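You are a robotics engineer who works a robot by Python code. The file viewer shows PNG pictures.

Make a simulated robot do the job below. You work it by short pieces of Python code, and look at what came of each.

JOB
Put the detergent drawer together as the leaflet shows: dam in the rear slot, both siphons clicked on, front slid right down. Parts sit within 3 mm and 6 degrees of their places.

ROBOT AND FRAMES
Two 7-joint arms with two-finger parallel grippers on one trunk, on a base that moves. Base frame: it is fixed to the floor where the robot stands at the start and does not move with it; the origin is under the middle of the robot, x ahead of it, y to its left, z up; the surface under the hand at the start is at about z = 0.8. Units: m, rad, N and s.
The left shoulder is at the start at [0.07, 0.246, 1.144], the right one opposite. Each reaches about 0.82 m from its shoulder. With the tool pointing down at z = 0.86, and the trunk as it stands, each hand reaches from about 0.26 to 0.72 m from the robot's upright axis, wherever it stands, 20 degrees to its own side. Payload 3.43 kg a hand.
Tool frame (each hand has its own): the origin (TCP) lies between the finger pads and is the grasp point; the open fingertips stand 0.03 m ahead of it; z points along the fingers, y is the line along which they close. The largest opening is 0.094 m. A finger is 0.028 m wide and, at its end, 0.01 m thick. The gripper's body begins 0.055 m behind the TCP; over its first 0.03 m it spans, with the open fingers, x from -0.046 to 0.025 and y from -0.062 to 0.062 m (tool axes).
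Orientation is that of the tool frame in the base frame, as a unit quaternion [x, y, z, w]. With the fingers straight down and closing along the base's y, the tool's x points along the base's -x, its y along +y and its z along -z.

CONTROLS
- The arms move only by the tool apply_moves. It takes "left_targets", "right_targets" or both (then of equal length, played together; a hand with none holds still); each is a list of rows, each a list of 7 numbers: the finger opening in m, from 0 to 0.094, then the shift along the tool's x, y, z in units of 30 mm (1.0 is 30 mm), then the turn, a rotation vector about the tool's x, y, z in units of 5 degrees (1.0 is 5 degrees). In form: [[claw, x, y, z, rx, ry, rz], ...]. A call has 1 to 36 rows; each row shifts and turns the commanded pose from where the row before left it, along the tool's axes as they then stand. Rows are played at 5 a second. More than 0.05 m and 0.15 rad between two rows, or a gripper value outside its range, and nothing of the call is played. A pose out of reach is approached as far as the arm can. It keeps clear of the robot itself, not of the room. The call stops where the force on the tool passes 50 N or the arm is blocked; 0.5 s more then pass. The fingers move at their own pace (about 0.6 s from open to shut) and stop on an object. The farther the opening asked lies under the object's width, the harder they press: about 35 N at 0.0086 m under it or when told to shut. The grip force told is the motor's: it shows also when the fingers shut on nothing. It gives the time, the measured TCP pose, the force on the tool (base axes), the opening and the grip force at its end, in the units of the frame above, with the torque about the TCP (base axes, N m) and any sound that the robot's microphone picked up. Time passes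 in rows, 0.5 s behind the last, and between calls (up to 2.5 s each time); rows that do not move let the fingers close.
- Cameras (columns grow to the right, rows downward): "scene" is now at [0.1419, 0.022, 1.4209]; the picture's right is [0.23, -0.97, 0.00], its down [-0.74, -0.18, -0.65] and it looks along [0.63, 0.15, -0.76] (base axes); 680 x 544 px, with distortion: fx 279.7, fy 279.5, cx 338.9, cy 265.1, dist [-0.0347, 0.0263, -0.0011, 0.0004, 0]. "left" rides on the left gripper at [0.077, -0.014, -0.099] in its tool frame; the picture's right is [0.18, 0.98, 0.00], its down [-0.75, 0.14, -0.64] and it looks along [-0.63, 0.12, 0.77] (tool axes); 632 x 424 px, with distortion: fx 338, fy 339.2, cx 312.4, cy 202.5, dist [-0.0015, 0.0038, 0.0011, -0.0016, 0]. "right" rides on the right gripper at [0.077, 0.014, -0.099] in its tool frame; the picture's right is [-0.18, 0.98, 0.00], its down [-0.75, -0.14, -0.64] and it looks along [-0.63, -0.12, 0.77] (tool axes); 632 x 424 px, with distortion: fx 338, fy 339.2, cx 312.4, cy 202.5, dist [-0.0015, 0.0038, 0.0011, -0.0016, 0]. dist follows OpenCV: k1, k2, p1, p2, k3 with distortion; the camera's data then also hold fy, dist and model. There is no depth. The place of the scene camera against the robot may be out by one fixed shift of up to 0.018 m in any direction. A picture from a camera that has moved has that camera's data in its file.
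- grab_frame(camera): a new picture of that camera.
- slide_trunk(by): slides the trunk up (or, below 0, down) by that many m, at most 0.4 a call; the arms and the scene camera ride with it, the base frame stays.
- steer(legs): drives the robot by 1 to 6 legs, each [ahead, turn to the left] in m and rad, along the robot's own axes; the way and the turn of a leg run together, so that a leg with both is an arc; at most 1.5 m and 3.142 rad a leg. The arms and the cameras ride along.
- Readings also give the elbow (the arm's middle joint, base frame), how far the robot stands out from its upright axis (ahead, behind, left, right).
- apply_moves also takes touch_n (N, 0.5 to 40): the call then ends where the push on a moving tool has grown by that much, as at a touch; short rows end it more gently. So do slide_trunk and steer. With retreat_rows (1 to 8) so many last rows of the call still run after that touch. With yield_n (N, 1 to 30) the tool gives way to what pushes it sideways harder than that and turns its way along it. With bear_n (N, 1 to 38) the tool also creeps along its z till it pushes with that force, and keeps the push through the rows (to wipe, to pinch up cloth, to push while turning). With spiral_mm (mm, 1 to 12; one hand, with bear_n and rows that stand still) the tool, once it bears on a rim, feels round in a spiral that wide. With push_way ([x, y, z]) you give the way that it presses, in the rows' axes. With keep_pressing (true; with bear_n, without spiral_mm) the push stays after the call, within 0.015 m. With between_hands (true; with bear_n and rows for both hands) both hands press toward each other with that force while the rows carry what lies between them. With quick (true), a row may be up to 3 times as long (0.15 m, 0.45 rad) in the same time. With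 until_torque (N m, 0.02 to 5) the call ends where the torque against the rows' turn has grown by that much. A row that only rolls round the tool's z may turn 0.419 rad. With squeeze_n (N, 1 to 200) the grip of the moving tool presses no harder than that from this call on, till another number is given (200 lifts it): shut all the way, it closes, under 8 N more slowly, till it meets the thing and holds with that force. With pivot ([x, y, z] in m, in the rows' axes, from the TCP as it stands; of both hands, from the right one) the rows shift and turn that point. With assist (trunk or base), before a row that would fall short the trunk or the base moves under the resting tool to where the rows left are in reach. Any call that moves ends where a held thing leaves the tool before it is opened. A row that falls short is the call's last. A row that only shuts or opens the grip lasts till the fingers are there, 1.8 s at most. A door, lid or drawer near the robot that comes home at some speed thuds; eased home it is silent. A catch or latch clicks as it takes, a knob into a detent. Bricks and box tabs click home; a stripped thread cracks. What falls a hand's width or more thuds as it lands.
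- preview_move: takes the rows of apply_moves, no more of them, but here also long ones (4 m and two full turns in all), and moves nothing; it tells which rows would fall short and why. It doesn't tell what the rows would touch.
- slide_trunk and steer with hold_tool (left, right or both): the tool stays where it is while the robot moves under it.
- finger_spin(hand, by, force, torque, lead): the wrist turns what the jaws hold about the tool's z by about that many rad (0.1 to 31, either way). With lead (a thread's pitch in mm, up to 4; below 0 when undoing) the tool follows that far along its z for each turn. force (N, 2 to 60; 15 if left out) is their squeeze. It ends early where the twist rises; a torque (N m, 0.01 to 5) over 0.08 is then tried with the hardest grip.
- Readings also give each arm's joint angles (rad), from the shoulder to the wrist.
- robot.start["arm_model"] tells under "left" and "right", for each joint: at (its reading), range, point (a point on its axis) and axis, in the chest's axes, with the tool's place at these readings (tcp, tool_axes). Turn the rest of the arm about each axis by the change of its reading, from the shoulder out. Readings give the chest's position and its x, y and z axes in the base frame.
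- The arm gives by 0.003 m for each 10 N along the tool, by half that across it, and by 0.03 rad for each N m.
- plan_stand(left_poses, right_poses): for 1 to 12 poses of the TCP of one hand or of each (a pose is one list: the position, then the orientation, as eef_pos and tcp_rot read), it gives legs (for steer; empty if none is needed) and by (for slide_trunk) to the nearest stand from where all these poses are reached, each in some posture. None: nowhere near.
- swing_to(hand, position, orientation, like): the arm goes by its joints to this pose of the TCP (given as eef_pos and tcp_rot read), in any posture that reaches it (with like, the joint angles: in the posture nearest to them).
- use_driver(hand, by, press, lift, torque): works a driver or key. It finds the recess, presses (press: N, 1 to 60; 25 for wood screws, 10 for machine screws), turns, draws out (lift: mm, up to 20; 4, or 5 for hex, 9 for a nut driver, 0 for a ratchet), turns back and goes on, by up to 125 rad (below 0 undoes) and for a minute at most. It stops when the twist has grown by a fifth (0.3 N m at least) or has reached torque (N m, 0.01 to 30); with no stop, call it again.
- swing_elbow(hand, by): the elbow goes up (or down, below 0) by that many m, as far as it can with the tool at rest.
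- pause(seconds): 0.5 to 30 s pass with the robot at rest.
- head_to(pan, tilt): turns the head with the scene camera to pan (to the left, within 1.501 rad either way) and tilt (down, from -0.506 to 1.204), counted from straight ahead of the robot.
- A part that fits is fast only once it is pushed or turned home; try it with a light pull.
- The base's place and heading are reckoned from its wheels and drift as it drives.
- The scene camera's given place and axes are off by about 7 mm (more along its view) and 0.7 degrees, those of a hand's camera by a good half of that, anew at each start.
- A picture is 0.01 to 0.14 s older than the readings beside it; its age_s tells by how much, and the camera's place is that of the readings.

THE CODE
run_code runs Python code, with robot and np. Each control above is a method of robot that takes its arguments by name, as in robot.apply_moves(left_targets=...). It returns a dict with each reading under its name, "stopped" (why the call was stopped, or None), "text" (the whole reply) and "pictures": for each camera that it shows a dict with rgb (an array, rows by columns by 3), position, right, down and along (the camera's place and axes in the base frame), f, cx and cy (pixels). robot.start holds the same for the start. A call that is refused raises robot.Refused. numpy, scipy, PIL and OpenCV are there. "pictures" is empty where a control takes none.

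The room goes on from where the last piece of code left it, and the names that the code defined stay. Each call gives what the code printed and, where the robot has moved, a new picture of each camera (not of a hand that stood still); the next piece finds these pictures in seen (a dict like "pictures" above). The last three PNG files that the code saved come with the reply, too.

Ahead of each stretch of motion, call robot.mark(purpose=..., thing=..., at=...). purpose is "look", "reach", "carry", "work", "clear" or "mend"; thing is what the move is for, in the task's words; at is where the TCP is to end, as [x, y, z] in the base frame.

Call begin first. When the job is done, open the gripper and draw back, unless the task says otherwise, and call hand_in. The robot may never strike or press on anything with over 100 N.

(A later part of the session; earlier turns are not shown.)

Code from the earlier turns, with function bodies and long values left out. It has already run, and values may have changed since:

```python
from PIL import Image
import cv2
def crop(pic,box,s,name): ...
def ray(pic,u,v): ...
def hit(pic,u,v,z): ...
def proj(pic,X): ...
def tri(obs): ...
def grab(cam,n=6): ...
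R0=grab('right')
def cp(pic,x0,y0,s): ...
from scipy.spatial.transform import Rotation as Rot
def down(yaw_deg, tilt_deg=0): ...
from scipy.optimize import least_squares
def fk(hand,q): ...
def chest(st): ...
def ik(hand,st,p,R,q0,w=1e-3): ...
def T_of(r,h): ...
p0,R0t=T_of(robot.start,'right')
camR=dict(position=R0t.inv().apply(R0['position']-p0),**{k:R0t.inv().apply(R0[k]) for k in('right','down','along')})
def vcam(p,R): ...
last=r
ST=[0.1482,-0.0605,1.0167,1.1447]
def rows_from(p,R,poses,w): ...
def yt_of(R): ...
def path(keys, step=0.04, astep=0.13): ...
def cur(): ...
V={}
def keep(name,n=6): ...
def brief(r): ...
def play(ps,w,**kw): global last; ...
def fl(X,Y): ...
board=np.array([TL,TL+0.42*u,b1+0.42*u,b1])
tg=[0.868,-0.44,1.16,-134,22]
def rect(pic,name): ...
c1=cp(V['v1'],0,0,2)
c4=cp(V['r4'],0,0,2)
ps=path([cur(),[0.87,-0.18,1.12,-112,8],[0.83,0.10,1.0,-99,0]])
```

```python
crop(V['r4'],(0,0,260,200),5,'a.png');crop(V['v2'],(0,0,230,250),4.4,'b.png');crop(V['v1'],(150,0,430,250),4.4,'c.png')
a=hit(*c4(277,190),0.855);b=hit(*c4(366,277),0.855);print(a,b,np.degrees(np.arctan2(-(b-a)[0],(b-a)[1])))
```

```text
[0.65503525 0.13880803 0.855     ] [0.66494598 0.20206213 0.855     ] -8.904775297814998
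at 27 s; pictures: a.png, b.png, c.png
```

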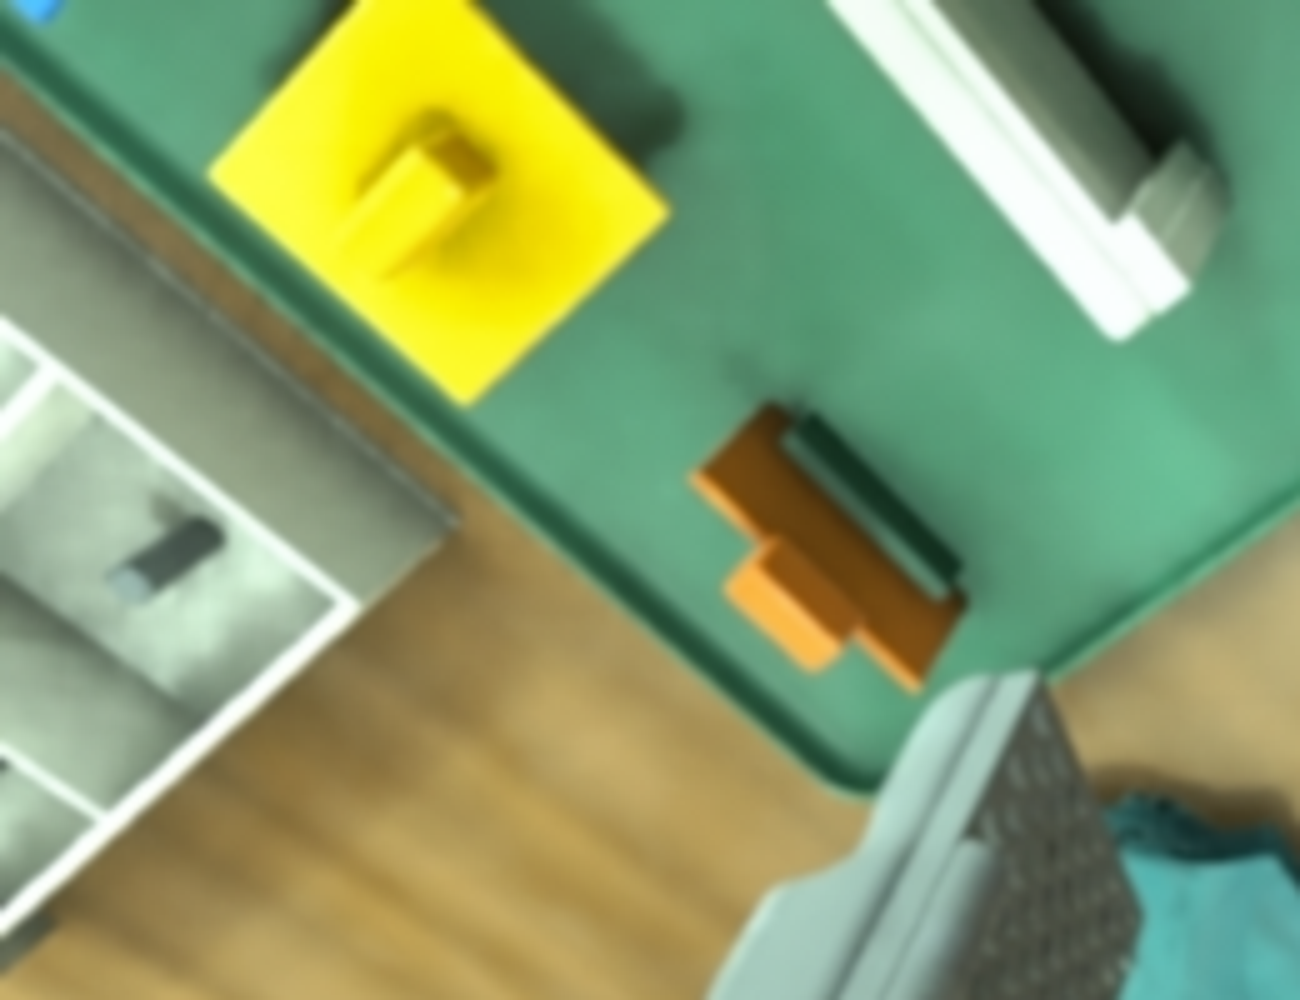

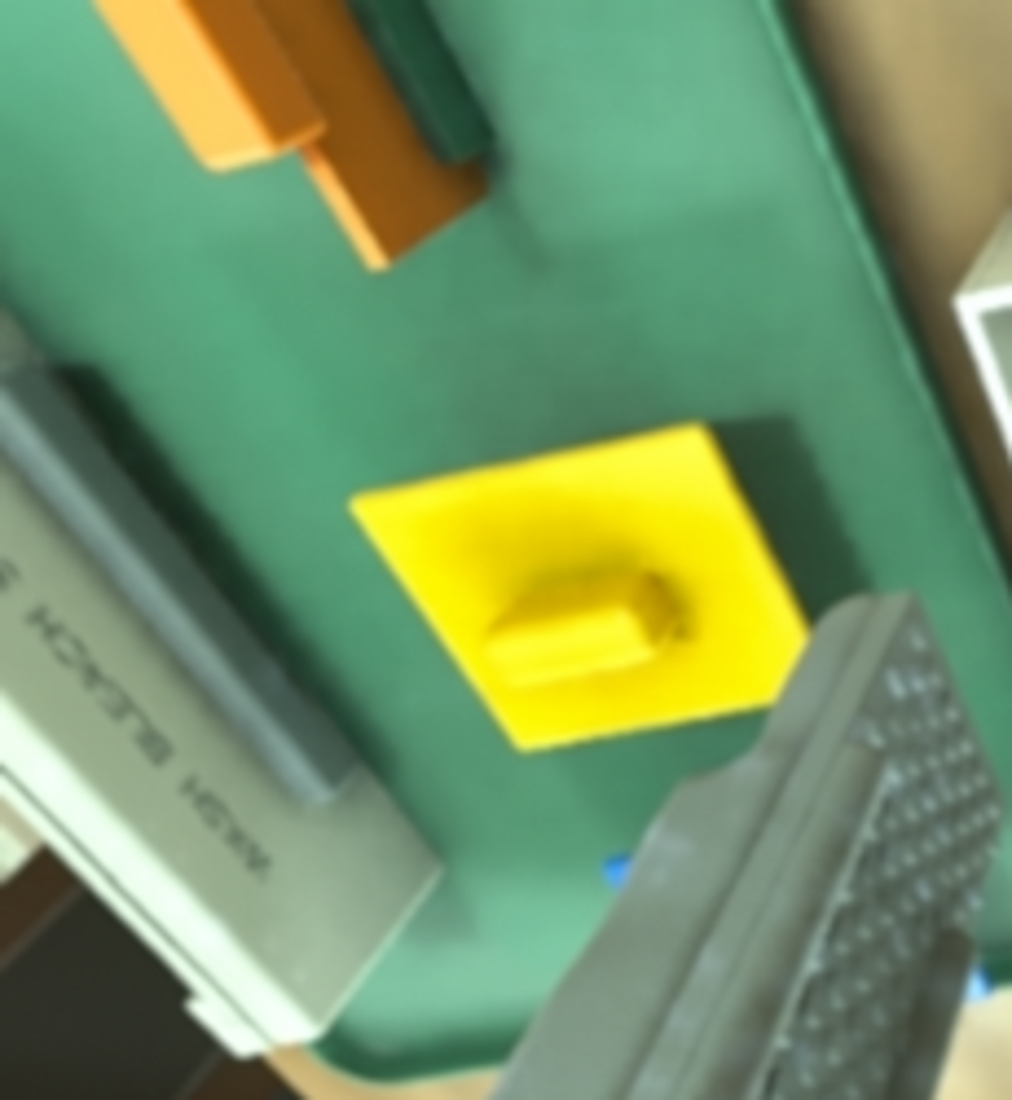

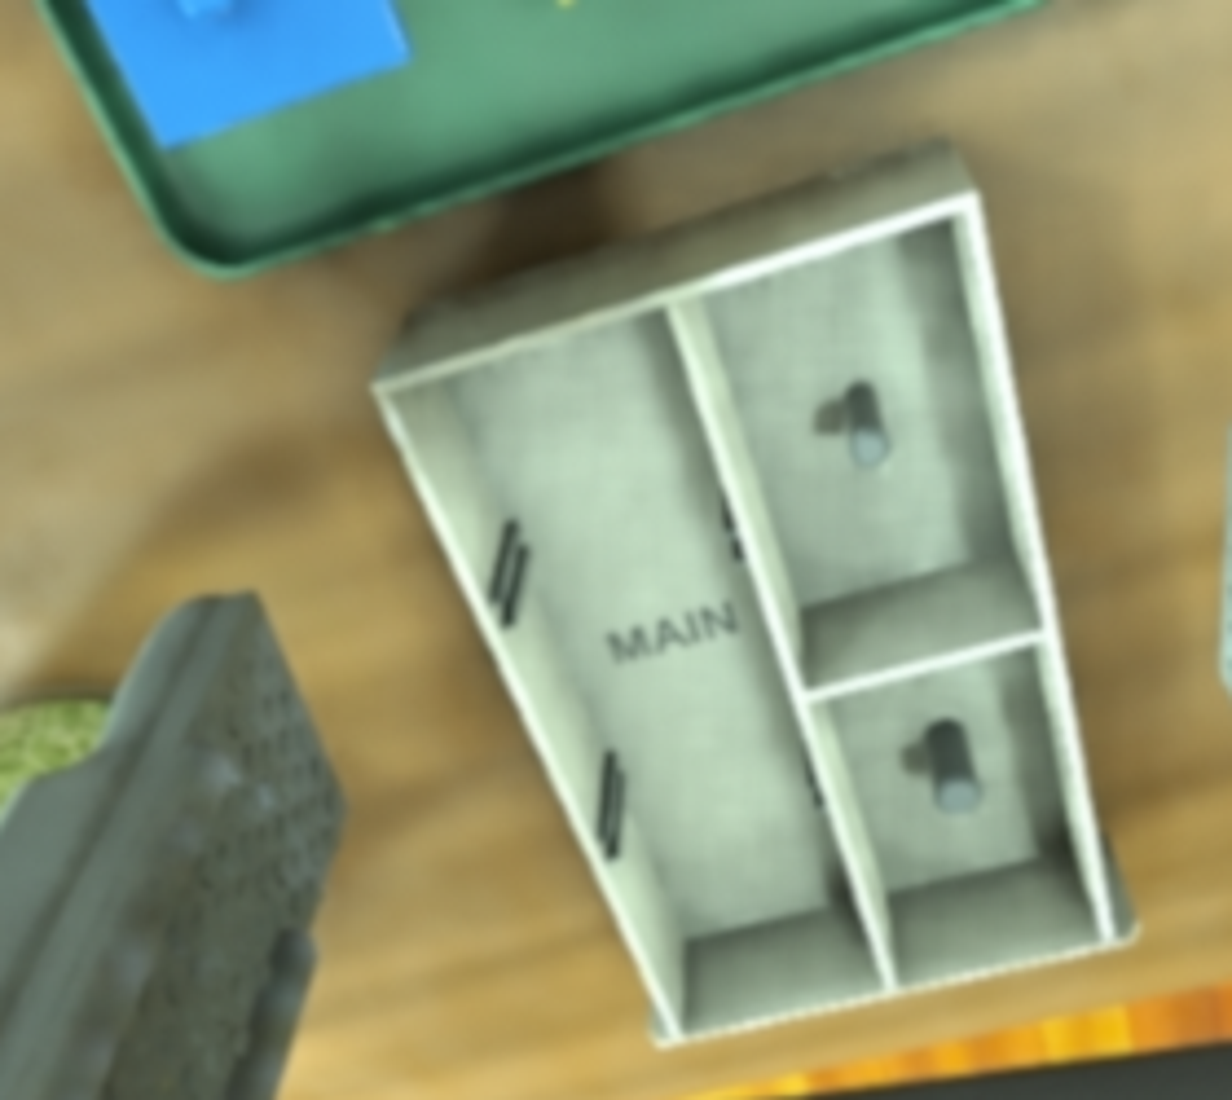

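```python
a4=cp(V['r4'],0,0,5);b2=cp(V['v2'],0,0,4.4)
print(tri([a4(690,476),b2(380,272)]),tri([a4(724,587),b2(273,157)]),tri([a4(207,177),b2(837,690)]),tri([a4(467,406),b2(703,421)]),tri([a4(672,212),b2(348,500)]),sep='\n')
robot.mark(purpose="reach",thing="dam",at=[0.662,0.169,0.885])
play(path([cur(),[0.667,0.173,0.95,-99,0]]),0.094)
keep('v3',8);crop(V['v3'],(0,0,632,290),2.2,'a.png');crop(V['v3'],(220,0,450,250),4.4,'b.png')
```

```text
(array([0.66492839, 0.13759099, 0.84111305]), [array([-0.2, -0.1]), array([-0.2, -0.3])])
(array([0.67298586, 0.1572123 , 0.85624861]), [array([0., 0.]), array([0., 0.])])
(array([0.68590803, 0.0371761 , 0.83215348]), [array([-0.1, -0.1]), array([-0.1, -0.1])])
(array([0.69398335, 0.09508243, 0.83073484]), [array([0.2, 0.1]), array([0.1, 0.2])])
(array([0.62136966, 0.10510905, 0.83168097]), [array([-0.1, -0.1]), array([-0.1, -0.2])])
stop: None | p [0.6667 0.173  0.9516] yaw -98.92 tilt -0.24 roll -0.10 w 0.0941 gf 0.0 F [0.0, 0.8, -0.1] T [0.0, -0.02, 0.0]
  q [1.105, 1.183, 2.098, 1.922, 0.716, 2.117, -0.443] elbow [0.6754, -0.1584, 1.0977] chest [0.1483, -0.0607, 1.1443]
  > right joints allow a turn about the tool's z of: [3.665, -2.618]
at 29 s; pictures: scene, right, a.png, b.png
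```

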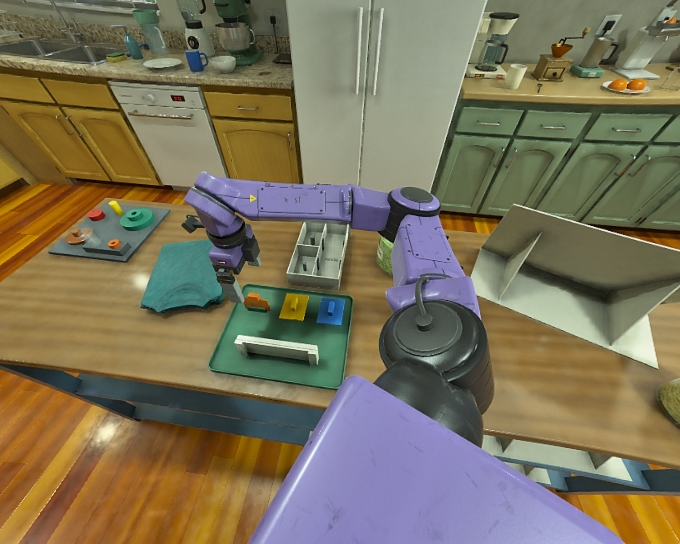

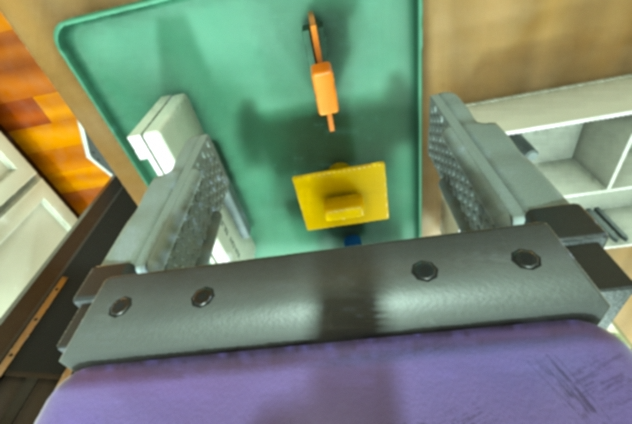

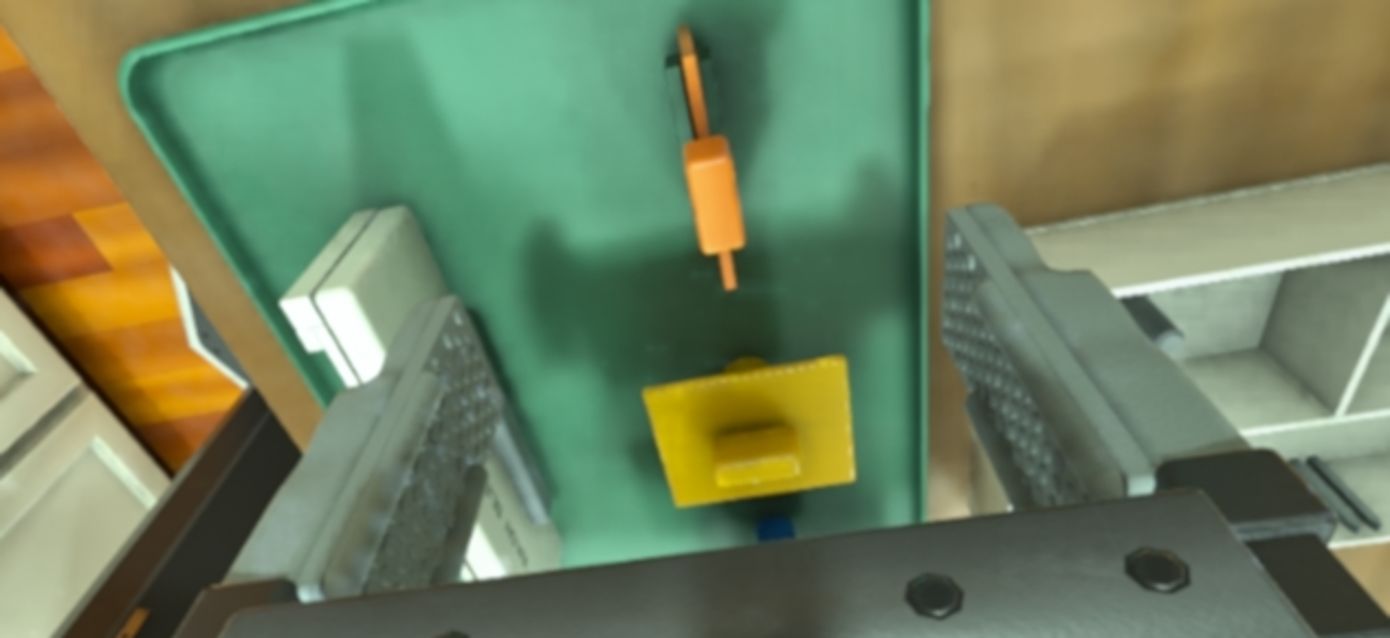

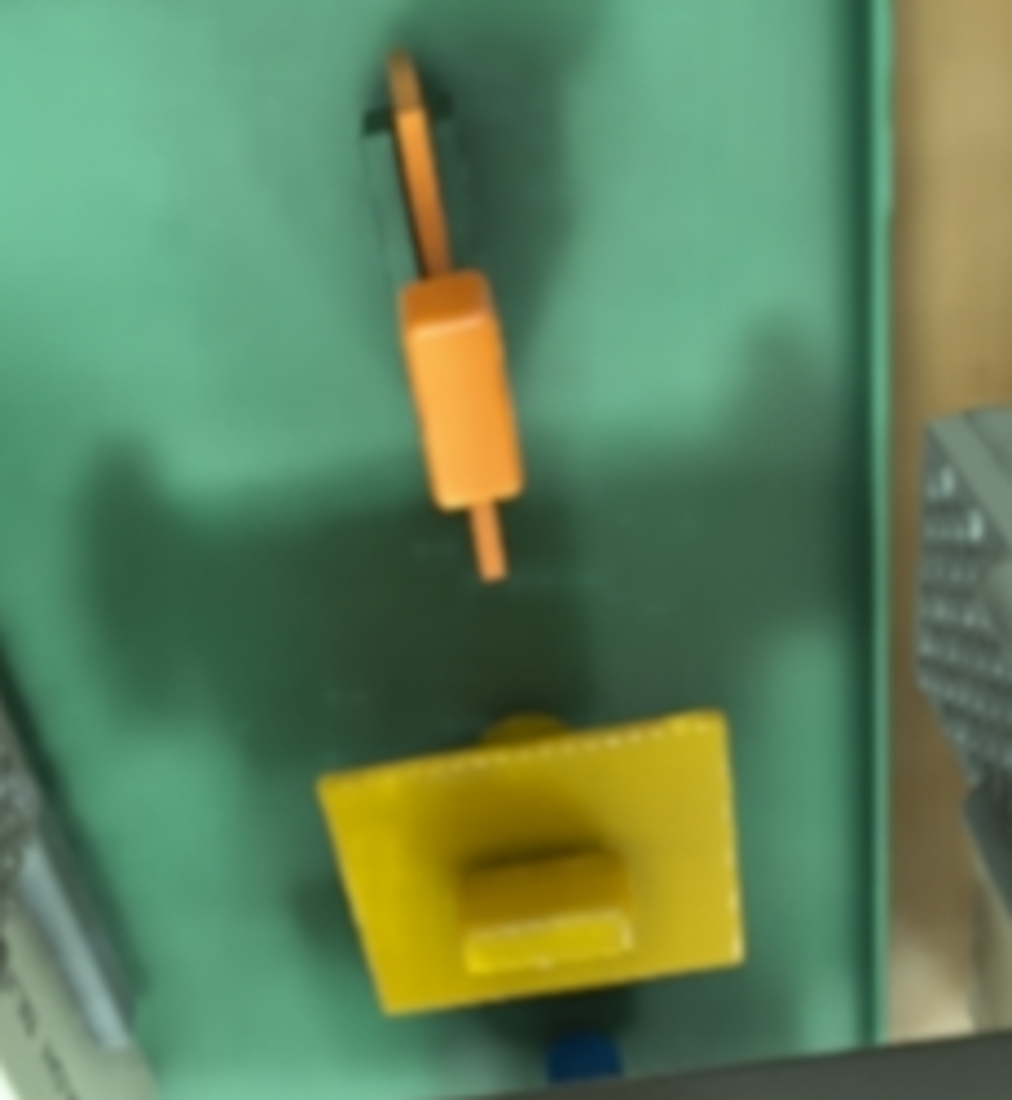

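```python
OBS=[]
def add(view,x0,y0,s,**pts):
    for k,(X,Y) in pts.items(): OBS.append((view,k,x0+X/s-0.5,y0+Y/s-0.5))
add('r4',0,0,5,yFR=(207,177),yFL=(467,406),yNL=(672,212),dR=(693,475),dL=(918,688),NL=(348,604),TN=(52,372),XL=(108,824),pN=(130,584),fLN=(1192,290))
add('v1',150,0,4.4,NL=(967,203),NR=(380,388),TN=(673,303),XL=(1047,634),XM=(805,699),TF=(889,988),FL=(1109,938),pN=(871,449),pF=(960,795),yFR=(565,8))
add('v2',100,0,3,NL=(360,208),NR=(513,618),TN=(450,440),XL=(797,116),XM=(821,371),TF=(1246,295),FL=(1301,8),pN=(604,269),pF=(1014,188))
add('v2',0,0,4.4,yNL=(348,501),yFL=(702,423),yNR=(522,751),dR=(379,270))
add('v3',220,0,4.4,yNL=(317,784),yFL=(722,716),yNR=(386,1014),yFR=(744,961),dR=(494,580),dL=(409,112))
add('v3',0,0,2.2,XM=(1340,420),fLN=(279,303))
def cal(pic,c,dv=None):
    # c: camera-frame shift (3) and turn (3) of the mount
    M=np.c_[pic['right'],pic['down'],pic['along']];M=Rot.from_matrix(M).as_matrix()
    p=dict(pic);pos=pic['position']+M@c[:3];M=M@cv2.Rodrigues(np.array(c[3:6],float))[0]
    if dv is not None: pos=pos+dv[:3];M=cv2.Rodrigues(np.array(dv[3:],float))[0]@M
    p['position']=pos;p['right'],p['down'],p['along']=M.T
    if len(c)>6: p['f']=pic['f']*(1+c[6]);p['fy']=pic['fy']*(1+c[6])
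    return p
def BA(OBS,sp=0.0003,sr=0.001):
    names=sorted({o[1] for o in OBS});views=sorted({o[0] for o in OBS})
    X0=np.array([tri([(V[v],u,w) for v,k,u,w in OBS if k==n])[0] for n in names])
    def f(x):
        c=x[:6];D=x[6:6+6*len(views)].reshape(-1,6);X=x[6+6*len(views):].reshape(-1,3);r=[]
        cams={v:cal(V[v],c,D[i]) for i,v in enumerate(views)}
        for v,k,u,w in OBS: r+=list((proj(cams[v],X[names.index(k)])[0]-[u,w])/0.4)
        return np.r_[r,c[:3]/0.003,c[3:]/0.006,(D/([sp]*3+[sr]*3)).ravel()]
    s=least_squares(f,np.r_[np.zeros(6+6*len(views)),X0.ravel()],x_scale=0.001)
    C=np.linalg.inv(s.jac.T@s.jac);sd=np.sqrt(np.diag(C))
    print('cal',s.x[:6].round(4),'sd',sd[:6].round(4),'rms px',np.sqrt(np.mean(s.fun[:2*len(OBS)]**2))*0.4)
    print(dict(zip(views,(s.x[6:6+6*len(views)].reshape(-1,6)*1000).round(1).tolist())))
    for o,e in zip(OBS,s.fun[:2*len(OBS)].reshape(-1,2)*0.4):
        if np.abs(e).max()>0.7: print(o[:2],e.round(1))
    return s.x[:6],dict(zip(names,s.x[6+6*len(views):].reshape(-1,3)))
CAL,X=BA(OBS)
for k,v in X.items(): print(k,v.round(4))
for k,p in V.items(): print(k,p['tR'].inv().apply(p['position']-p['tp']).round(4),p['tR'].inv().apply(p['along']).round(4),p['tR'].inv().apply(p['right']).round(4))
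crop(V['r4'],(130,70,530,300),3.4,'a.png');crop(V['leaf'],(130,70,530,300),3.4,'b.png')
```

```text
cal [-0.0037  0.     -0.     -0.0018  0.0052 -0.0002] sd [0.0006 0.002  0.0024 0.0026 0.0019 0.0018] rms px 0.2083934581741721
{'r4': [0.1, 0.2, -0.0, 0.7, -0.5, 1.0], 'v1': [-0.3, -0.1, 0.1, -0.4, 0.8, 0.1], 'v2': [0.3, 0.2, -0.2, 1.0, -1.0, -0.1], 'v3': [-0.2, -0.3, 0.2, -1.0, 0.2, -0.9]}
FL [0.972  0.0702 0.8419]
NL [0.7537 0.1009 0.8433]
NR [ 0.7345 -0.0348  0.8415]
TF [0.9635 0.0024 0.8404]
TN [0.7456 0.0348 0.8435]
XL [0.8607 0.0858 0.8439]
XM [0.8516 0.0214 0.8452]
dL [0.6745 0.2042 0.8418]
dR [0.6652 0.1385 0.8431]
fLN [0.5445 0.1865 0.8611]
pF [0.9107 0.0461 0.8289]
pN [0.8026 0.0607 0.8269]
yFL [0.6938 0.0962 0.834 ]
yFR [0.6864 0.0394 0.8351]
yNL [0.6225 0.1058 0.8342]
yNR [0.6148 0.0481 0.8344]
r4 [ 0.0781  0.0133 -0.0989] [-0.6323 -0.1147  0.7662] [-0.1828  0.9831 -0.0037]
v1 [ 0.0776  0.0144 -0.0995] [-0.6307 -0.1153  0.7674] [-0.1832  0.9831 -0.0029]
leaf [ 0.0764  0.0158 -0.1   ] [-0.6307 -0.1176  0.7671] [-1.831e-01  9.831e-01  3.000e-04]
leaf2 [ 0.0777  0.0157 -0.1004] [-0.6306 -0.1152  0.7675] [-1.804e-01  9.836e-01 -6.000e-04]
v2 [ 0.0753  0.0135 -0.099 ] [-0.6323 -0.1188  0.7656] [-0.1834  0.983   0.0011]
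v3 [ 0.0765  0.0145 -0.098 ] [-0.6309 -0.1189  0.7667] [-0.1824  0.9832  0.0023]
at 29 s; pictures: a.png, b.png
```

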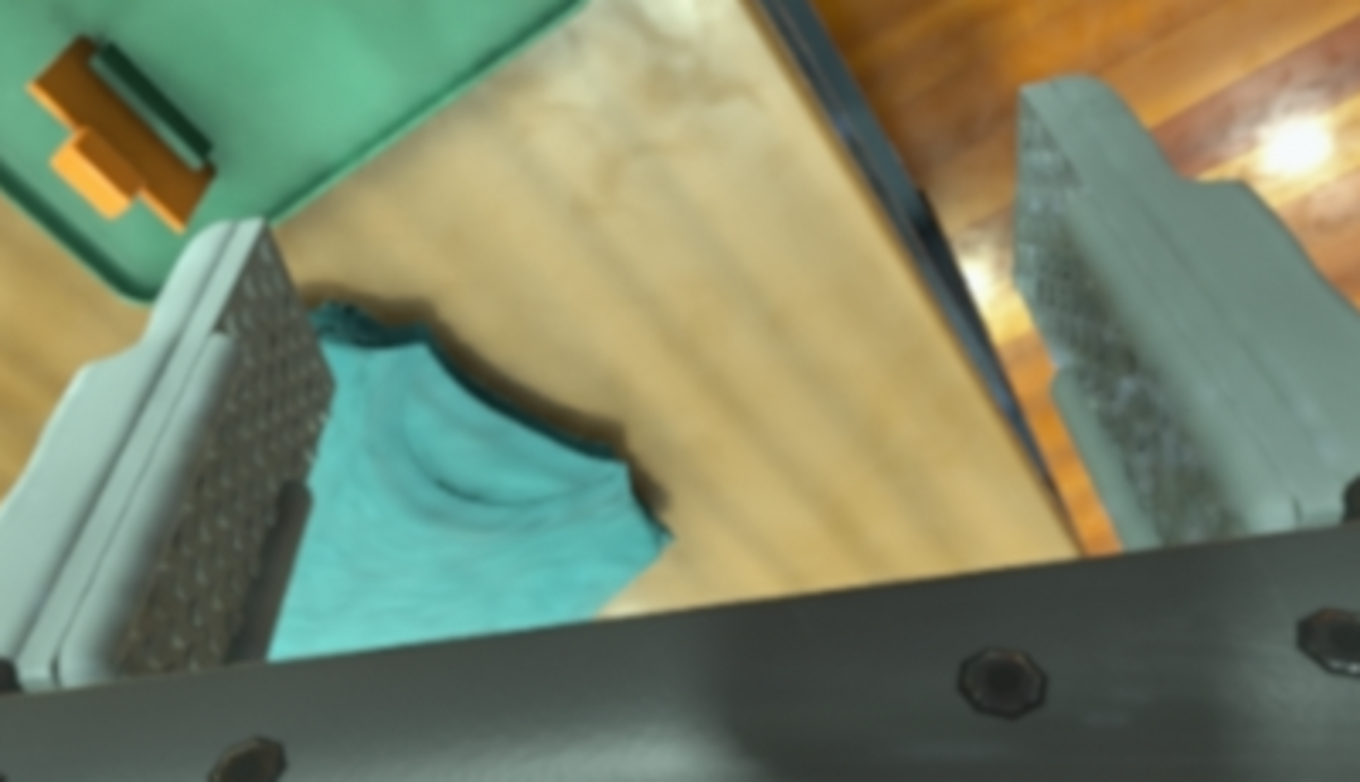

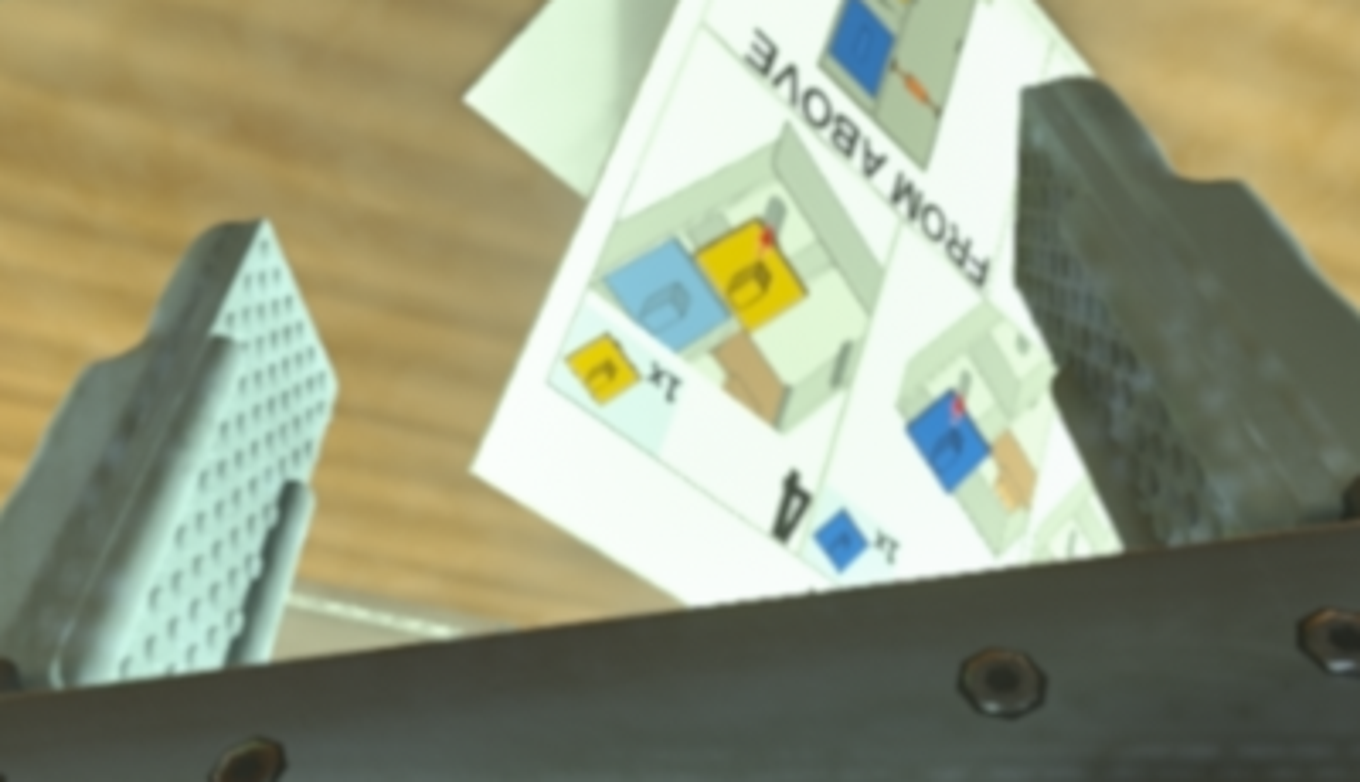

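```python
np.set_printoptions(suppress=True,linewidth=160)
order=['r4','v1','leaf','leaf2','v2','v3']
tgs=[[0.72,0.06,1.08,-15,0],[0.89,-0.42,1.17,-157,3],[0.868,-0.44,1.16,-134,22],[0.825,0.085,1.0,-99,0],[0.667,0.173,0.95,-99,0]]
qs=[[2.477,0.691,1.079,1.99,1.695,1.759,-2.599],[2.639,1.52,0.846,1.958,0.852,2.381,-2.316],[0.552,2.075,2.375,0.565,0.974,2.421,-1.587],[0.271,2.136,2.131,0.607,1.192,2.358,-2.018],[1.208,1.375,2.117,1.581,0.723,2.199,-0.995],[1.105,1.183,2.098,1.922,0.716,2.117,-0.443]]
def camRot(p): return Rot.from_matrix(np.c_[p['right'],p['down'],p['along']])
Mp=np.mean([V[k]['tR'].inv().apply(V[k]['position']-V[k]['tp']) for k in order]+[camR['position']],0)
MR=Rot.concatenate([V[k]['tR'].inv()*camRot(V[k]) for k in order]+[R0t.inv()*camRot(R0)]).mean()
print(Mp,MR.as_matrix().T)
def tcp_cam(p):
    R=camRot(p)*MR.inv();return p['position']-R.apply(Mp),R
pc,Rc=tcp_cam(V['r4'])
for i,k in enumerate(order):
    if i>0:
        s=V[order[i-1]];t=tgs[i-1]
        pc=pc+Rc.apply(s['tR'].inv().apply(np.array(t[:3])-s['tp']));Rc=Rc*s['tR'].inv()*down(t[3],t[4])
    p1,R1_=tcp_cam(V[k]);a,B,_=fk('right',qs[i]);Rch,tch=chest(ST);a=Rch@a+tch;B=Rot.from_matrix(Rch@B)
    print(k,'read-cam',((V[k]['tp']-p1)*1e3).round(1),((V[k]['tR']*R1_.inv()).as_rotvec()*1e3).round(1),'cmd-cam',((pc-p1)*1e3).round(1),((Rc*R1_.inv()).as_rotvec()*1e3).round(1),'fk-cam',((a-p1)*1e3).round(1),((B*R1_.inv()).as_rotvec()*1e3).round(1))
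TC=dict(R0);TC['position']=Mp;TC['right'],TC['down'],TC['along']=MR.as_matrix().T
def hitp(pic,u,v,n,d):
    r=ray(pic,u,v);n=np.array(n,float);return pic['position']+r*(d-pic['position']@n)/(r@n)
for c in (np.zeros(6),CAL):
    f=cp(cal(TC,c),130,70,3.4)
    print([ (hitp(*f(*uv),[0,1,0],y)*1e3).round(1) for uv,y in(((265,218),-.047),((1021,87),.047),((338,388),-.047),((1015,280),.047))])
```

```text
[ 0.07678754  0.01442035 -0.09930021] [[-0.1827969   0.98315064 -0.00034116]
 [-0.75358422 -0.14033653 -0.64219661]
 [-0.63142388 -0.11713445  0.76653989]]
r4 read-cam [-0.   1.4  0.3] [-2.6 -2.1 -0. ] cmd-cam [0. 0. 0.] [0. 0. 0.] fk-cam [-0.4  2.3  1.6] [-0.  -0.7  2.1]
v1 read-cam [ 0.8 -0.5 -0.1] [-2.9 -0.1  0.4] cmd-cam [-1.2 -1.  -0.7] [ 1.5 -0.2 -0.8] fk-cam [-0.1  1.2  1.6] [ 0.3 -1.6  1.8]
leaf read-cam [-0.2  1.3 -0.6] [-0.8  0.7  0.3] cmd-cam [-0.6 -0.9 -2.7] [ 3.4 -0.1  1.9] fk-cam [-1.3  1.8  1.3] [1.9 0.1 0.7]
leaf2 read-cam [-2.   0.1 -0.6] [-1.3  0.7 -2.5] cmd-cam [-1.2 -0.  -2.9] [0.7 2.6 0.4] fk-cam [-1.6  2.4  0.2] [ 0.9 -0.1 -0.2]
v2 read-cam [1.4 1.4 0.2] [ 1.  -1.9  0.6] cmd-cam [ 1.9  0.4 -1.2] [4.7 4.2 2.1] fk-cam [0.5 1.8 1.6] [ 0.1 -0.3  0.8]
v3 read-cam [0.2 0.2 1.3] [-1.1 -2.4 -0.4] cmd-cam [ 0.6 -0.8 -0.4] [-1.8  2.5 -0.3] fk-cam [-0.5  0.7  2.1] [-1.9 -0.9  1.4]
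[array([ 11. , -47. ,  40.7]), array([21.8, 47. , 17.8]), array([-18.2, -47. ,  40.7]), array([-1.8, 47. , 17.3])]
[array([ 14.3, -47. ,  34.1]), array([17.3, 47. , 28.1]), array([-13.7, -47. ,  34.3]), array([-8.2, 47. , 27.2])]
at 29 s; pictures: none, as the robot has not moved
```

```python
from scipy.ndimage import map_coordinates
from scipy.special import ndtr
def profile(img,m,t,n,half=5,avg=3):
    s=np.arange(-half,half+0.01,0.5);a=np.arange(-avg,avg+0.01,1.0)
    Pp=m[None,None]+s[:,None,None]*n+a[None,:,None]*t
    return s,np.stack([map_coordinates(img[...,ch].astype(float),[Pp[...,1],Pp[...,0]],order=1).mean(1) for ch in range(3)],1)
def fit_ridge(s,I,w,sig=1.15,rng=2.5):
    best=None
    for c in np.arange(-rng,rng+.01,0.05):
        cols=[np.ones_like(s),ndtr((s-c+w/2)/sig)]+([ndtr((s-c-w/2)/sig)] if w>0 else [])
        wt=np.exp(-0.5*((s)/4.5)**2)[:,None]
        B=np.stack(cols,1);co=np.linalg.lstsq(B*wt,I*wt,rcond=None)[0];e=np.sqrt(np.mean(((B@co-I)*wt)**2))
        if best is None or e<best[1]: best=(c,e,co)
    return best
gm=np.zeros((424,632),np.uint8)
cv2.fillPoly(gm,[np.array([(55,424),(58,345),(75,297),(92,268),(104,262),(155,177),(172,171),(193,135),(209,133),(229,185),(211,264),(462,231),(428,152),(429,95),(452,91),(476,122),(497,122),(568,204),(606,232),(632,285),(632,424)],np.int32)],1)
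gm=cv2.dilate(gm,np.ones((15,15),np.uint8))
def meas_line(pic,cam,A_,B_,wvec=None,mask=gm,gap=7,half=5,rng=2.5,emax=3.0,cmin=12):
    A_=np.array(A_);B_=np.array(B_);uv=proj(cam,[A_,B_]);n=int(min(np.linalg.norm(uv[1]-uv[0]),900)/gap)+1;out=[]
    for t in (np.arange(n)+0.5)/n:
        Xp=A_+(B_-A_)*t
        if (Xp-cam['position'])@cam['along']<0.03: continue
        m,m2=proj(cam,[Xp,Xp+(B_-A_)*1e-3]);tt=(m2-m)/np.linalg.norm(m2-m);nn=np.array([-tt[1],tt[0]])
        H,W=pic['rgb'].shape[:2]
        if not(6<m[0]<W-7 and 6<m[1]<H-7) or (mask is not None and mask[int(m[1]),int(m[0])]): continue
        w=0 if wvec is None else abs(np.diff(proj(cam,[Xp-wvec/2,Xp+wvec/2]),axis=0)[0]@nn)
        s,I=profile(pic['rgb'],m,tt,nn,half=half+np.floor(w/2-1 if w>2 else 0));c,e,co=fit_ridge(s,I,w,rng=rng)
        if e>emax or abs(c)>rng-0.1 or min(np.abs(x).max() for x in co[1:])<cmin: continue
        out.append((t,m+c*nn,nn,e))
    return out
def Rz(a): return np.array([[np.cos(a),-np.sin(a),0],[np.sin(a),np.cos(a),0],[0,0,1]])
# drawer: pose (x,y,z,yaw) of the near-right wall crossing at the top; dims L,W,Wd,Lc
def dlines(d):
    L,W,Wd,Lc=d[:4];e=0.008
    return dict(R=((e,0,0),(L-e,0,0),1),Lf=((e,W,0),(L-e,W,0),1),M=((e,Wd,0),(L-e,Wd,0),1),N=((0,e,0),(0,W-e,0),0),F=((L,e,0),(L,W-e,0),0),X=((Lc,Wd+e,0),(Lc,W-e,0),0))
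def W_(pose,P): return np.array(P,float)@Rz(pose[3]).T+pose[:3]
DP=np.array([0.7355,-0.0345,0.843,np.radians(-8.0)]);DD=np.array([0.22,0.137,0.070,0.108])
def overlay(pic,cam,segs,box,s,name,dots=()):
    im=np.array(Image.fromarray(pic['rgb']).crop(box).resize((int((box[2]-box[0])*s),int((box[3]-box[1])*s)),Image.BICUBIC))
    g=lambda uv:((np.array(uv)-box[:2]+0.5)*s*16-8).round().clip(-1e6,1e6).astype(np.int32)
    for sg in segs:
        sg=np.array(sg,float)
        if len(sg)==2: sg=np.linspace(sg[0],sg[1],12)
        sg=sg[(sg-cam['position'])@cam['along']>0.03]
        if len(sg)>1: cv2.polylines(im,[g(proj(cam,sg))],False,(255,0,0),1,cv2.LINE_AA,4)
    for d in dots: cv2.circle(im,tuple(int(x) for x in g(d)),28,(0,0,255),-1,cv2.LINE_AA,4)
    Image.fromarray(im).save(name)
EO={}
def meas_drawer(v,pose,cam,mask=gm,skip=()):
    o=[]
    for k,(a,b,ax) in dlines(DD).items():
        if k in skip: continue
        wv=Rz(pose[3])[:,ax]*0.003
        o+=[(k,)+x for x in meas_line(V[v],cam,W_(pose,a),W_(pose,b),wv,mask=mask)]
    EO[v]=o;return o
for v in('r4','v1','v2','v3'):
    o=meas_drawer(v,DP,cal(V[v],CAL));print(v,len(o),{k:sum(1 for x in o if x[0]==k) for k in dlines(DD)},np.mean([x[4] for x in o]))
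segs=[W_(DP,[a,b]) for a,b,_ in dlines(DD).values()]
overlay(V['v2'],cal(V['v2'],CAL),segs,(200,0,560,230),3.8,'a.png',[x[2] for x in EO['v2']])
overlay(V['v1'],cal(V['v1'],CAL),segs,(210,20,430,250),4.6,'b.png',[x[2] for x in EO['v1']])
```

```text
r4 11 {'R': 0, 'Lf': 0, 'M': 0, 'N': 9, 'F': 0, 'X': 2} 1.154841716930894
v1 61 {'R': 14, 'Lf': 0, 'M': 9, 'N': 18, 'F': 13, 'X': 7} 1.8586506209322713
v2 108 {'R': 18, 'Lf': 41, 'M': 27, 'N': 11, 'F': 1, 'X': 10} 1.3176864691771317
v3 30 {'R': 0, 'Lf': 17, 'M': 7, 'N': 0, 'F': 0, 'X': 6} 1.2659093253202167
at 29 s; pictures: a.png, b.png
```

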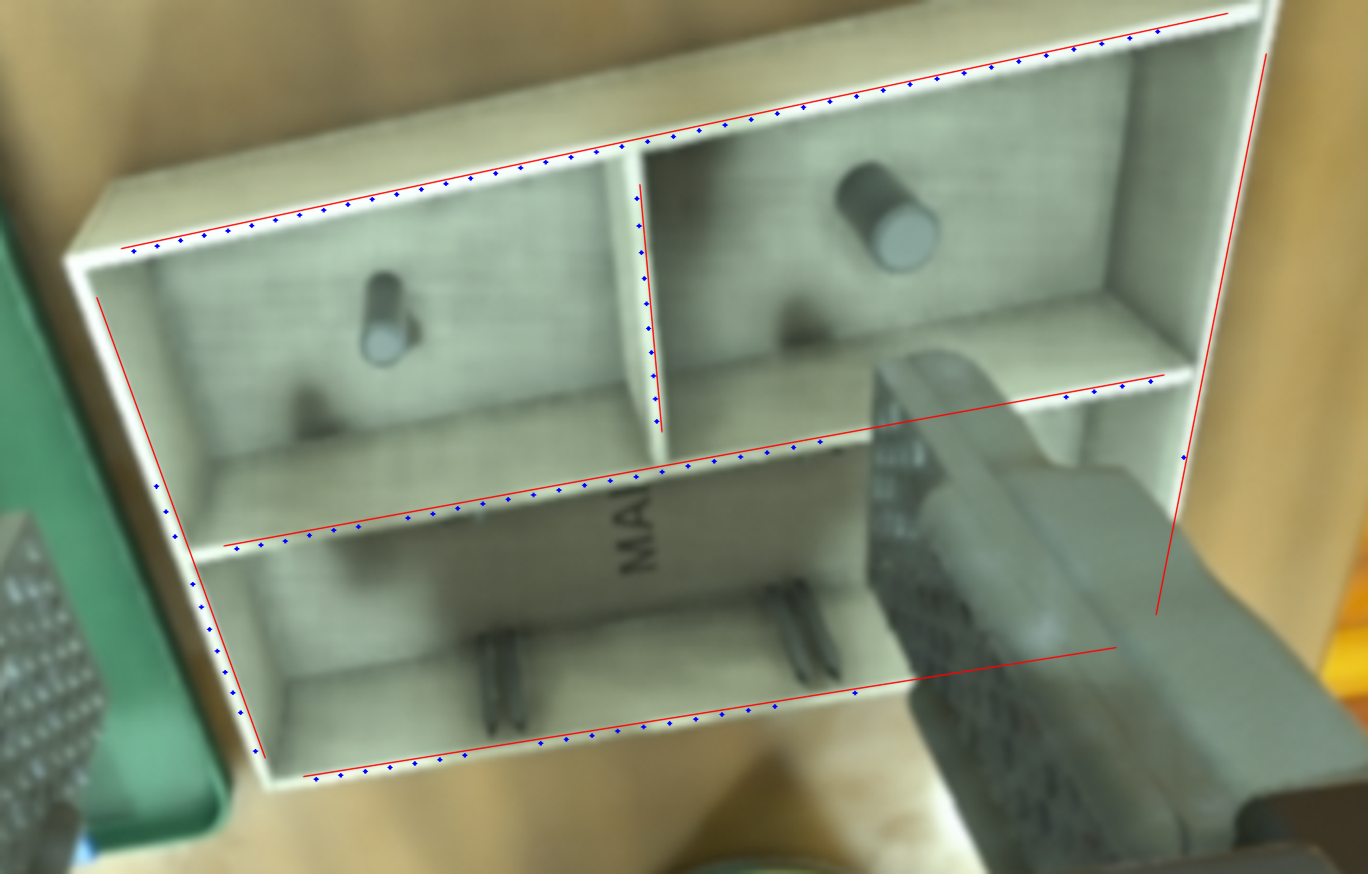

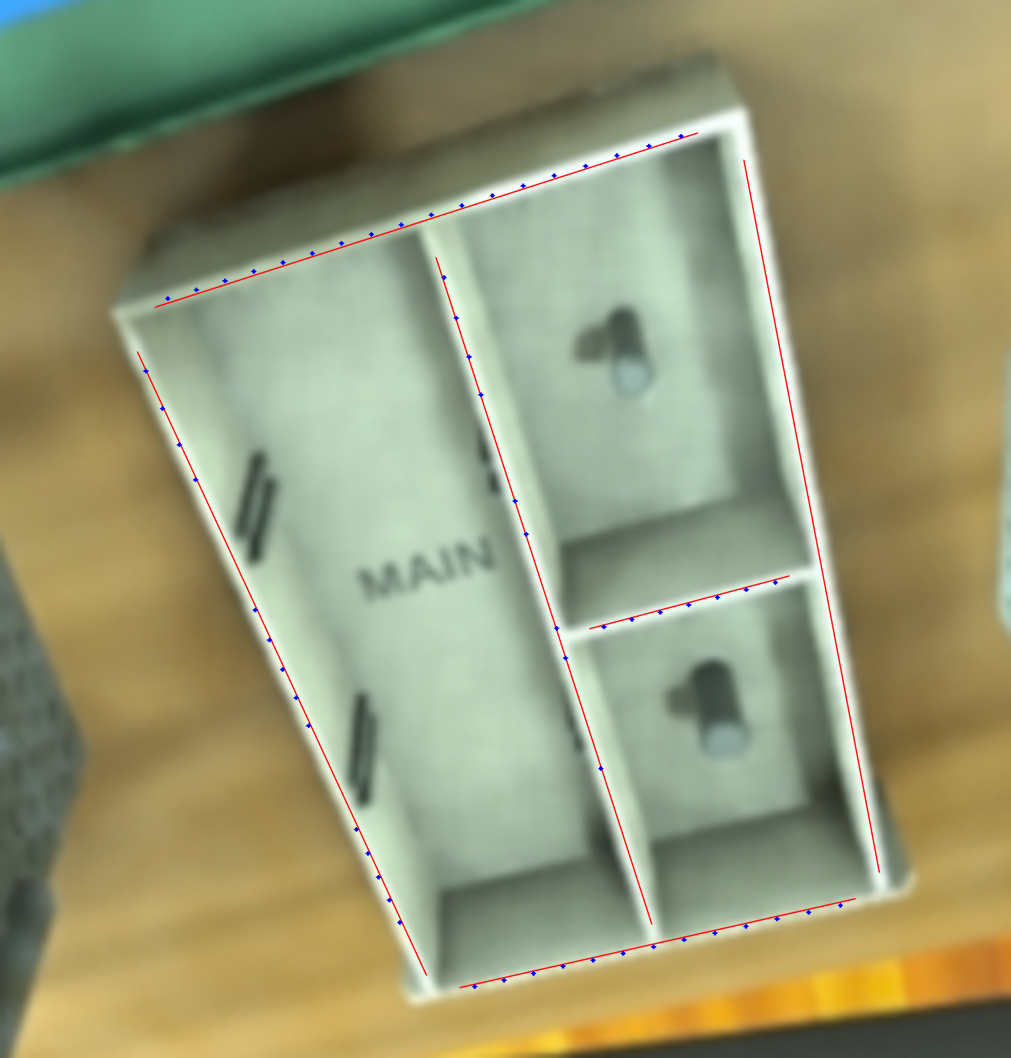

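```python
OBS=[o for o in OBS if o[1] not in('NL','NR','TN','XL','XM','TF','FL','pN','pF')]
add('v2',200,0,3.8,D_pN=(383,344),D_pF=(905,240),D_pNb=(385,292),D_pFb=(869,194))
add('v1',210,20,4.6,D_pN=(633,378),D_pF=(726,740),D_pNb=(622,322),D_pFb=(712,679))
add('r4',0,0,5,D_pN=(130,584),D_pNb=(205,533))
FT=[(130+X_/3.4-.5,70+Y_/3.4-.5,sx,sy) for X_,Y_,sx,sy in((265,218,1,-1),(1021,87,1,1),(338,388,-1,-1),(1015,280,-1,1))]
EP={}   # view -> drawer epoch
DPs=[DP.copy()]
DV={}
def BA2(sp=0.0004,sr=0.0012,verbose=True):
    global CAL,DD,DPs,DV,X
    cnt={}
    for o in OBS: cnt[o[1]]=cnt.get(o[1],0)+1
    names=sorted(k for k in cnt if cnt[k]>1);ob=[o for o in OBS if o[1] in names]
    views=sorted({o[0] for o in ob}|set(EO));nv=len(views);ne=len(DPs)
    X0=[]
    for n in names:
        P_=tri([(cal(V[v],CAL),u,w) for v,k,u,w in ob if k==n])[0]
        X0.append((P_-DPs[0][:3])@Rz(DPs[0][3]) if n.startswith('D_') else P_)
    def un(x): return x[:7],x[7:9],x[9:13],x[13:13+4*ne].reshape(-1,4),x[13+4*ne:13+4*ne+6*nv].reshape(-1,6),x[13+4*ne+6*nv:].reshape(-1,3)
    def f(x,split=False):
        c,ft,dd,dps,D,Xp=un(x);r1=[];r2={}
        cams={v:cal(V[v],c,D[i]) for i,v in enumerate(views)};dl=dlines(dd)
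        for v in views:
            pose=dps[EP.get(v,0)];oo=[o for o in ob if o[0]==v]
            if oo:
                Pw=[W_(pose,Xp[names.index(o[1])]) if o[1].startswith('D_') else Xp[names.index(o[1])] for o in oo]
                r1+=list(zip(oo,proj(cams[v],Pw)-[o[2:] for o in oo]))
            if EO.get(v):
                Pw=W_(pose,[np.array(dl[o[0]][0])*(1-o[1])+np.array(dl[o[0]][1])*o[1] for o in EO[v]])
                r2[v]=np.sum((proj(cams[v],Pw)-[o[2] for o in EO[v]])*[o[3] for o in EO[v]],1)
        r3=proj(cal(TC,c),[(sx*ft[0],sy*0.047,ft[1]) for _,_,sx,sy in FT])-[o[:2] for o in FT]
        if split: return r1,r2,r3
        return np.r_[np.ravel([e for _,e in r1])/0.4,np.concatenate(list(r2.values()))/0.5,r3.ravel()/0.8,(ft[1]-0.030)/0.0015,c[:3]/0.003,c[3:6]/0.006,c[6]/0.003,(D/([sp]*3+[sr]*3)).ravel(),np.diff(dps[:,2])/0.00005]
    c0=np.r_[CAL,0][:7]
    s=least_squares(f,np.r_[c0,0.013,0.03,DD,np.ravel(DPs),np.zeros(6*nv),np.ravel(X0)],x_scale=0.001,loss='soft_l1',f_scale=2,max_nfev=15)
    sd=np.sqrt(np.diag(np.linalg.pinv(s.jac.T@s.jac)))
    c,ft,dd,dps,D,Xp=un(s.x);CAL=c;DD=dd;DPs=list(dps);DV=dict(zip(views,D));X=dict(zip(names,Xp))
    r1,r2,r3=f(s.x,True)
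    print('cal',(c*1e3).round(1),'sd',(sd[:7]*1e3).round(1),'ft',ft.round(4),r3.round(1).tolist());print('dims',(dd*1e3).round(1))
    for p,e in zip(dps,un(sd)[3]): print('drawer',p[:3].round(4),np.degrees(p[3]).round(2),(e*1e3).round(1))
    if verbose:
        for v in views: print(' ',v,(DV[v]*1e3).round(1),np.std(r2[v]).round(2) if v in r2 else '')
        print([(o[:2],e.round(1)) for o,e in r1 if np.abs(e).max()>0.7])
def C(v): return cal(V[v],CAL,DV.get(v))
BA2(verbose=False)
for v in('r4','v1','v2','v3'): meas_drawer(v,DPs[0],C(v))
BA2()
for k,v in X.items(): print(k,v.round(4))
```

```text
cal [-4.3  2.7  0.1  0.1  3.7  3.2 -2.2] sd [0.3 0.9 1.2 2.1 1.8 1.9 2.7] ft [0.0136 0.0304] [[0.4, 0.3], [-0.4, 0.1], [0.2, -0.0], [-0.7, 0.6]]
dims [219.9 136.9  69.9 108.6]
drawer [ 0.733  -0.0349  0.8463] -8.2 [0.5 0.6 1.6 2.4]
cal [-4.3  2.7  0.1 -0.5  3.6  3.5 -2.3] sd [0.3 0.9 1.2 2.  1.8 1.9 2.7] ft [0.0136 0.0304] [[0.5, 0.4], [-0.4, 0.1], [0.3, -0.0], [-0.8, 0.6]]
dims [220.1 136.8  69.9 108.6]
drawer [ 0.7329 -0.0348  0.8464] -8.2 [0.5 0.6 1.6 2.4]
  r4 [ 0.1  0.  -0.   0.2 -0.3  0.9] 0.12
  v1 [-1.2  0.  -0.1 -0.   2.6  0.9] 0.11
  v2 [ 0.4  0.3 -0.   0.4 -0.4 -0.4] 0.11
  v3 [ 0.2 -0.3  0.2 -1.3 -0.7 -1.2] 0.12
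[(('v1', 'D_pNb'), array([0.1, 0.7]))]
D_pF [ 0.1634  0.1036 -0.0149]
D_pFb [ 0.1646  0.1032 -0.0468]
D_pN [ 0.0538  0.1033 -0.0158]
D_pNb [ 0.0535  0.1034 -0.0463]
dL [0.6742 0.2032 0.8454]
dR [0.6648 0.1379 0.8463]
fLN [0.5451 0.1862 0.8641]
yFL [0.6931 0.0957 0.8371]
yFR [0.6855 0.0391 0.8382]
yNL [0.6222 0.1057 0.8374]
yNR [0.6142 0.0483 0.8375]
at 29 s; pictures: none, as the robot has not moved
```

```python
def toD(P,pose=None):
    pose=DPs[-1] if pose is None else pose; return (np.array(P)-pose[:3])@Rz(pose[3])
def hitD(cam,u,v,ax,val,pose=None):
    pose=DPs[-1] if pose is None else pose;n=Rz(pose[3])[:,ax];return toD(hitp(cam,u,v,n,n@pose[:3]+val),pose)
f=cp(C('v2'),200,0,3.8)
for c in((491,735),(520,731),(487,636),(511,632),(806,681),(836,677)): print('v2',(hitD(*f(*c),1,0.003)*1e3).round(1))
f=cp(C('v1'),210,20,4.6)
for c in((240,536),(253,560),(259,457),(271,482)): print('v1',(hitD(*f(*c),1,0.003)*1e3).round(1))
f=cp(C('v3'),220,0,4.4)
tab=np.array([hit(*f(*c),0.861) for c in((409,333),(498,320),(525,493),(438,509))]);print(tab.round(4),tab.mean(0))
print('dam bottom left',hitp(*f(400,52),Rz(DPs[0][3])[:,1],Rz(DPs[0][3])[:,1]@X['dL']))
def here(v):
    p=V[v];d=DV.get(v,np.zeros(6));R=Rot.from_rotvec(d[3:])*camRot(p)*MR.inv();return p['position']+d[:3]-R.apply(Mp),R
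def key(pR):
    y,t=yt_of(pR[1]);return list(pR[0])+[y-360 if y>100 else y,t]
def go(frm,keys,w,step=0.04,astep=0.13,extra=(),**kw):
    global last
    ps=path([key(frm)]+keys,step,astep)
    ws=list(np.linspace(w[0],w[1],len(ps)+1)[1:]) if isinstance(w,tuple) else [w]*len(ps)
    rows=rows_from(*frm,ps,ws)+[list(e) for e in extra]
    last=robot.apply_moves(right_targets=rows,**kw);brief(last);return last
print(key(here('v3')))
robot.mark(purpose="reach",thing="dam",at=[0.6695,0.1706,0.868])
go(here('v3'),[[0.6695,0.1706,0.868,-98.2,0]],(0.094,0.026),step=0.02)
keep('v4');crop(V['v4'],(120,0,632,290),2.6,'a.png');print(key(here('v4')))
```

```text
v2 [59.8  3.  -2.9]
v2 [67.3  3.  -2.7]
v2 [ 60.7   3.  -47.6]
v2 [ 67.6   3.  -47.6]
v2 [139.8   3.   -4.2]
v2 [147.1   3.   -3.8]
v1 [59.3  3.  -3.6]
v1 [67.1  3.  -5.1]
v1 [ 59.7   3.  -47.2]
v1 [ 67.9   3.  -48.3]
[[0.6667 0.1824 0.861 ]
 [0.6779 0.1802 0.861 ]
 [0.6744 0.1567 0.861 ]
 [0.6624 0.1585 0.861 ]] [0.6703622  0.16943881 0.861     ]
dam bottom left [0.67290403 0.20338162 0.8071439 ]
[np.float64(0.6667528687026759), np.float64(0.17237103601383946), np.float64(0.9505216842220354), np.float64(-98.9681727335642), np.float64(-0.21248894339769145)]
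stop: None | p [0.6707 0.1717 0.8694] yaw -98.27 tilt -0.13 roll -0.50 w 0.0259 gf 0.1 F [0.2, -0.2, -1.3] T [0.03, 0.03, 0.02]
  q [0.951, 1.171, 2.049, 1.876, 0.731, 1.869, -0.353] elbow [0.6737, -0.166, 1.0763] chest [0.1482, -0.0605, 1.1443]
  > right joints allow a turn about the tool's z of: [3.491, -2.793]
[np.float64(0.6703334281114052), np.float64(0.1710122396018533), np.float64(0.8679253637850342), np.float64(-98.47261811786495), np.float64(-0.03658351726736143)]
at 30 s; pictures: scene, right, a.png
```

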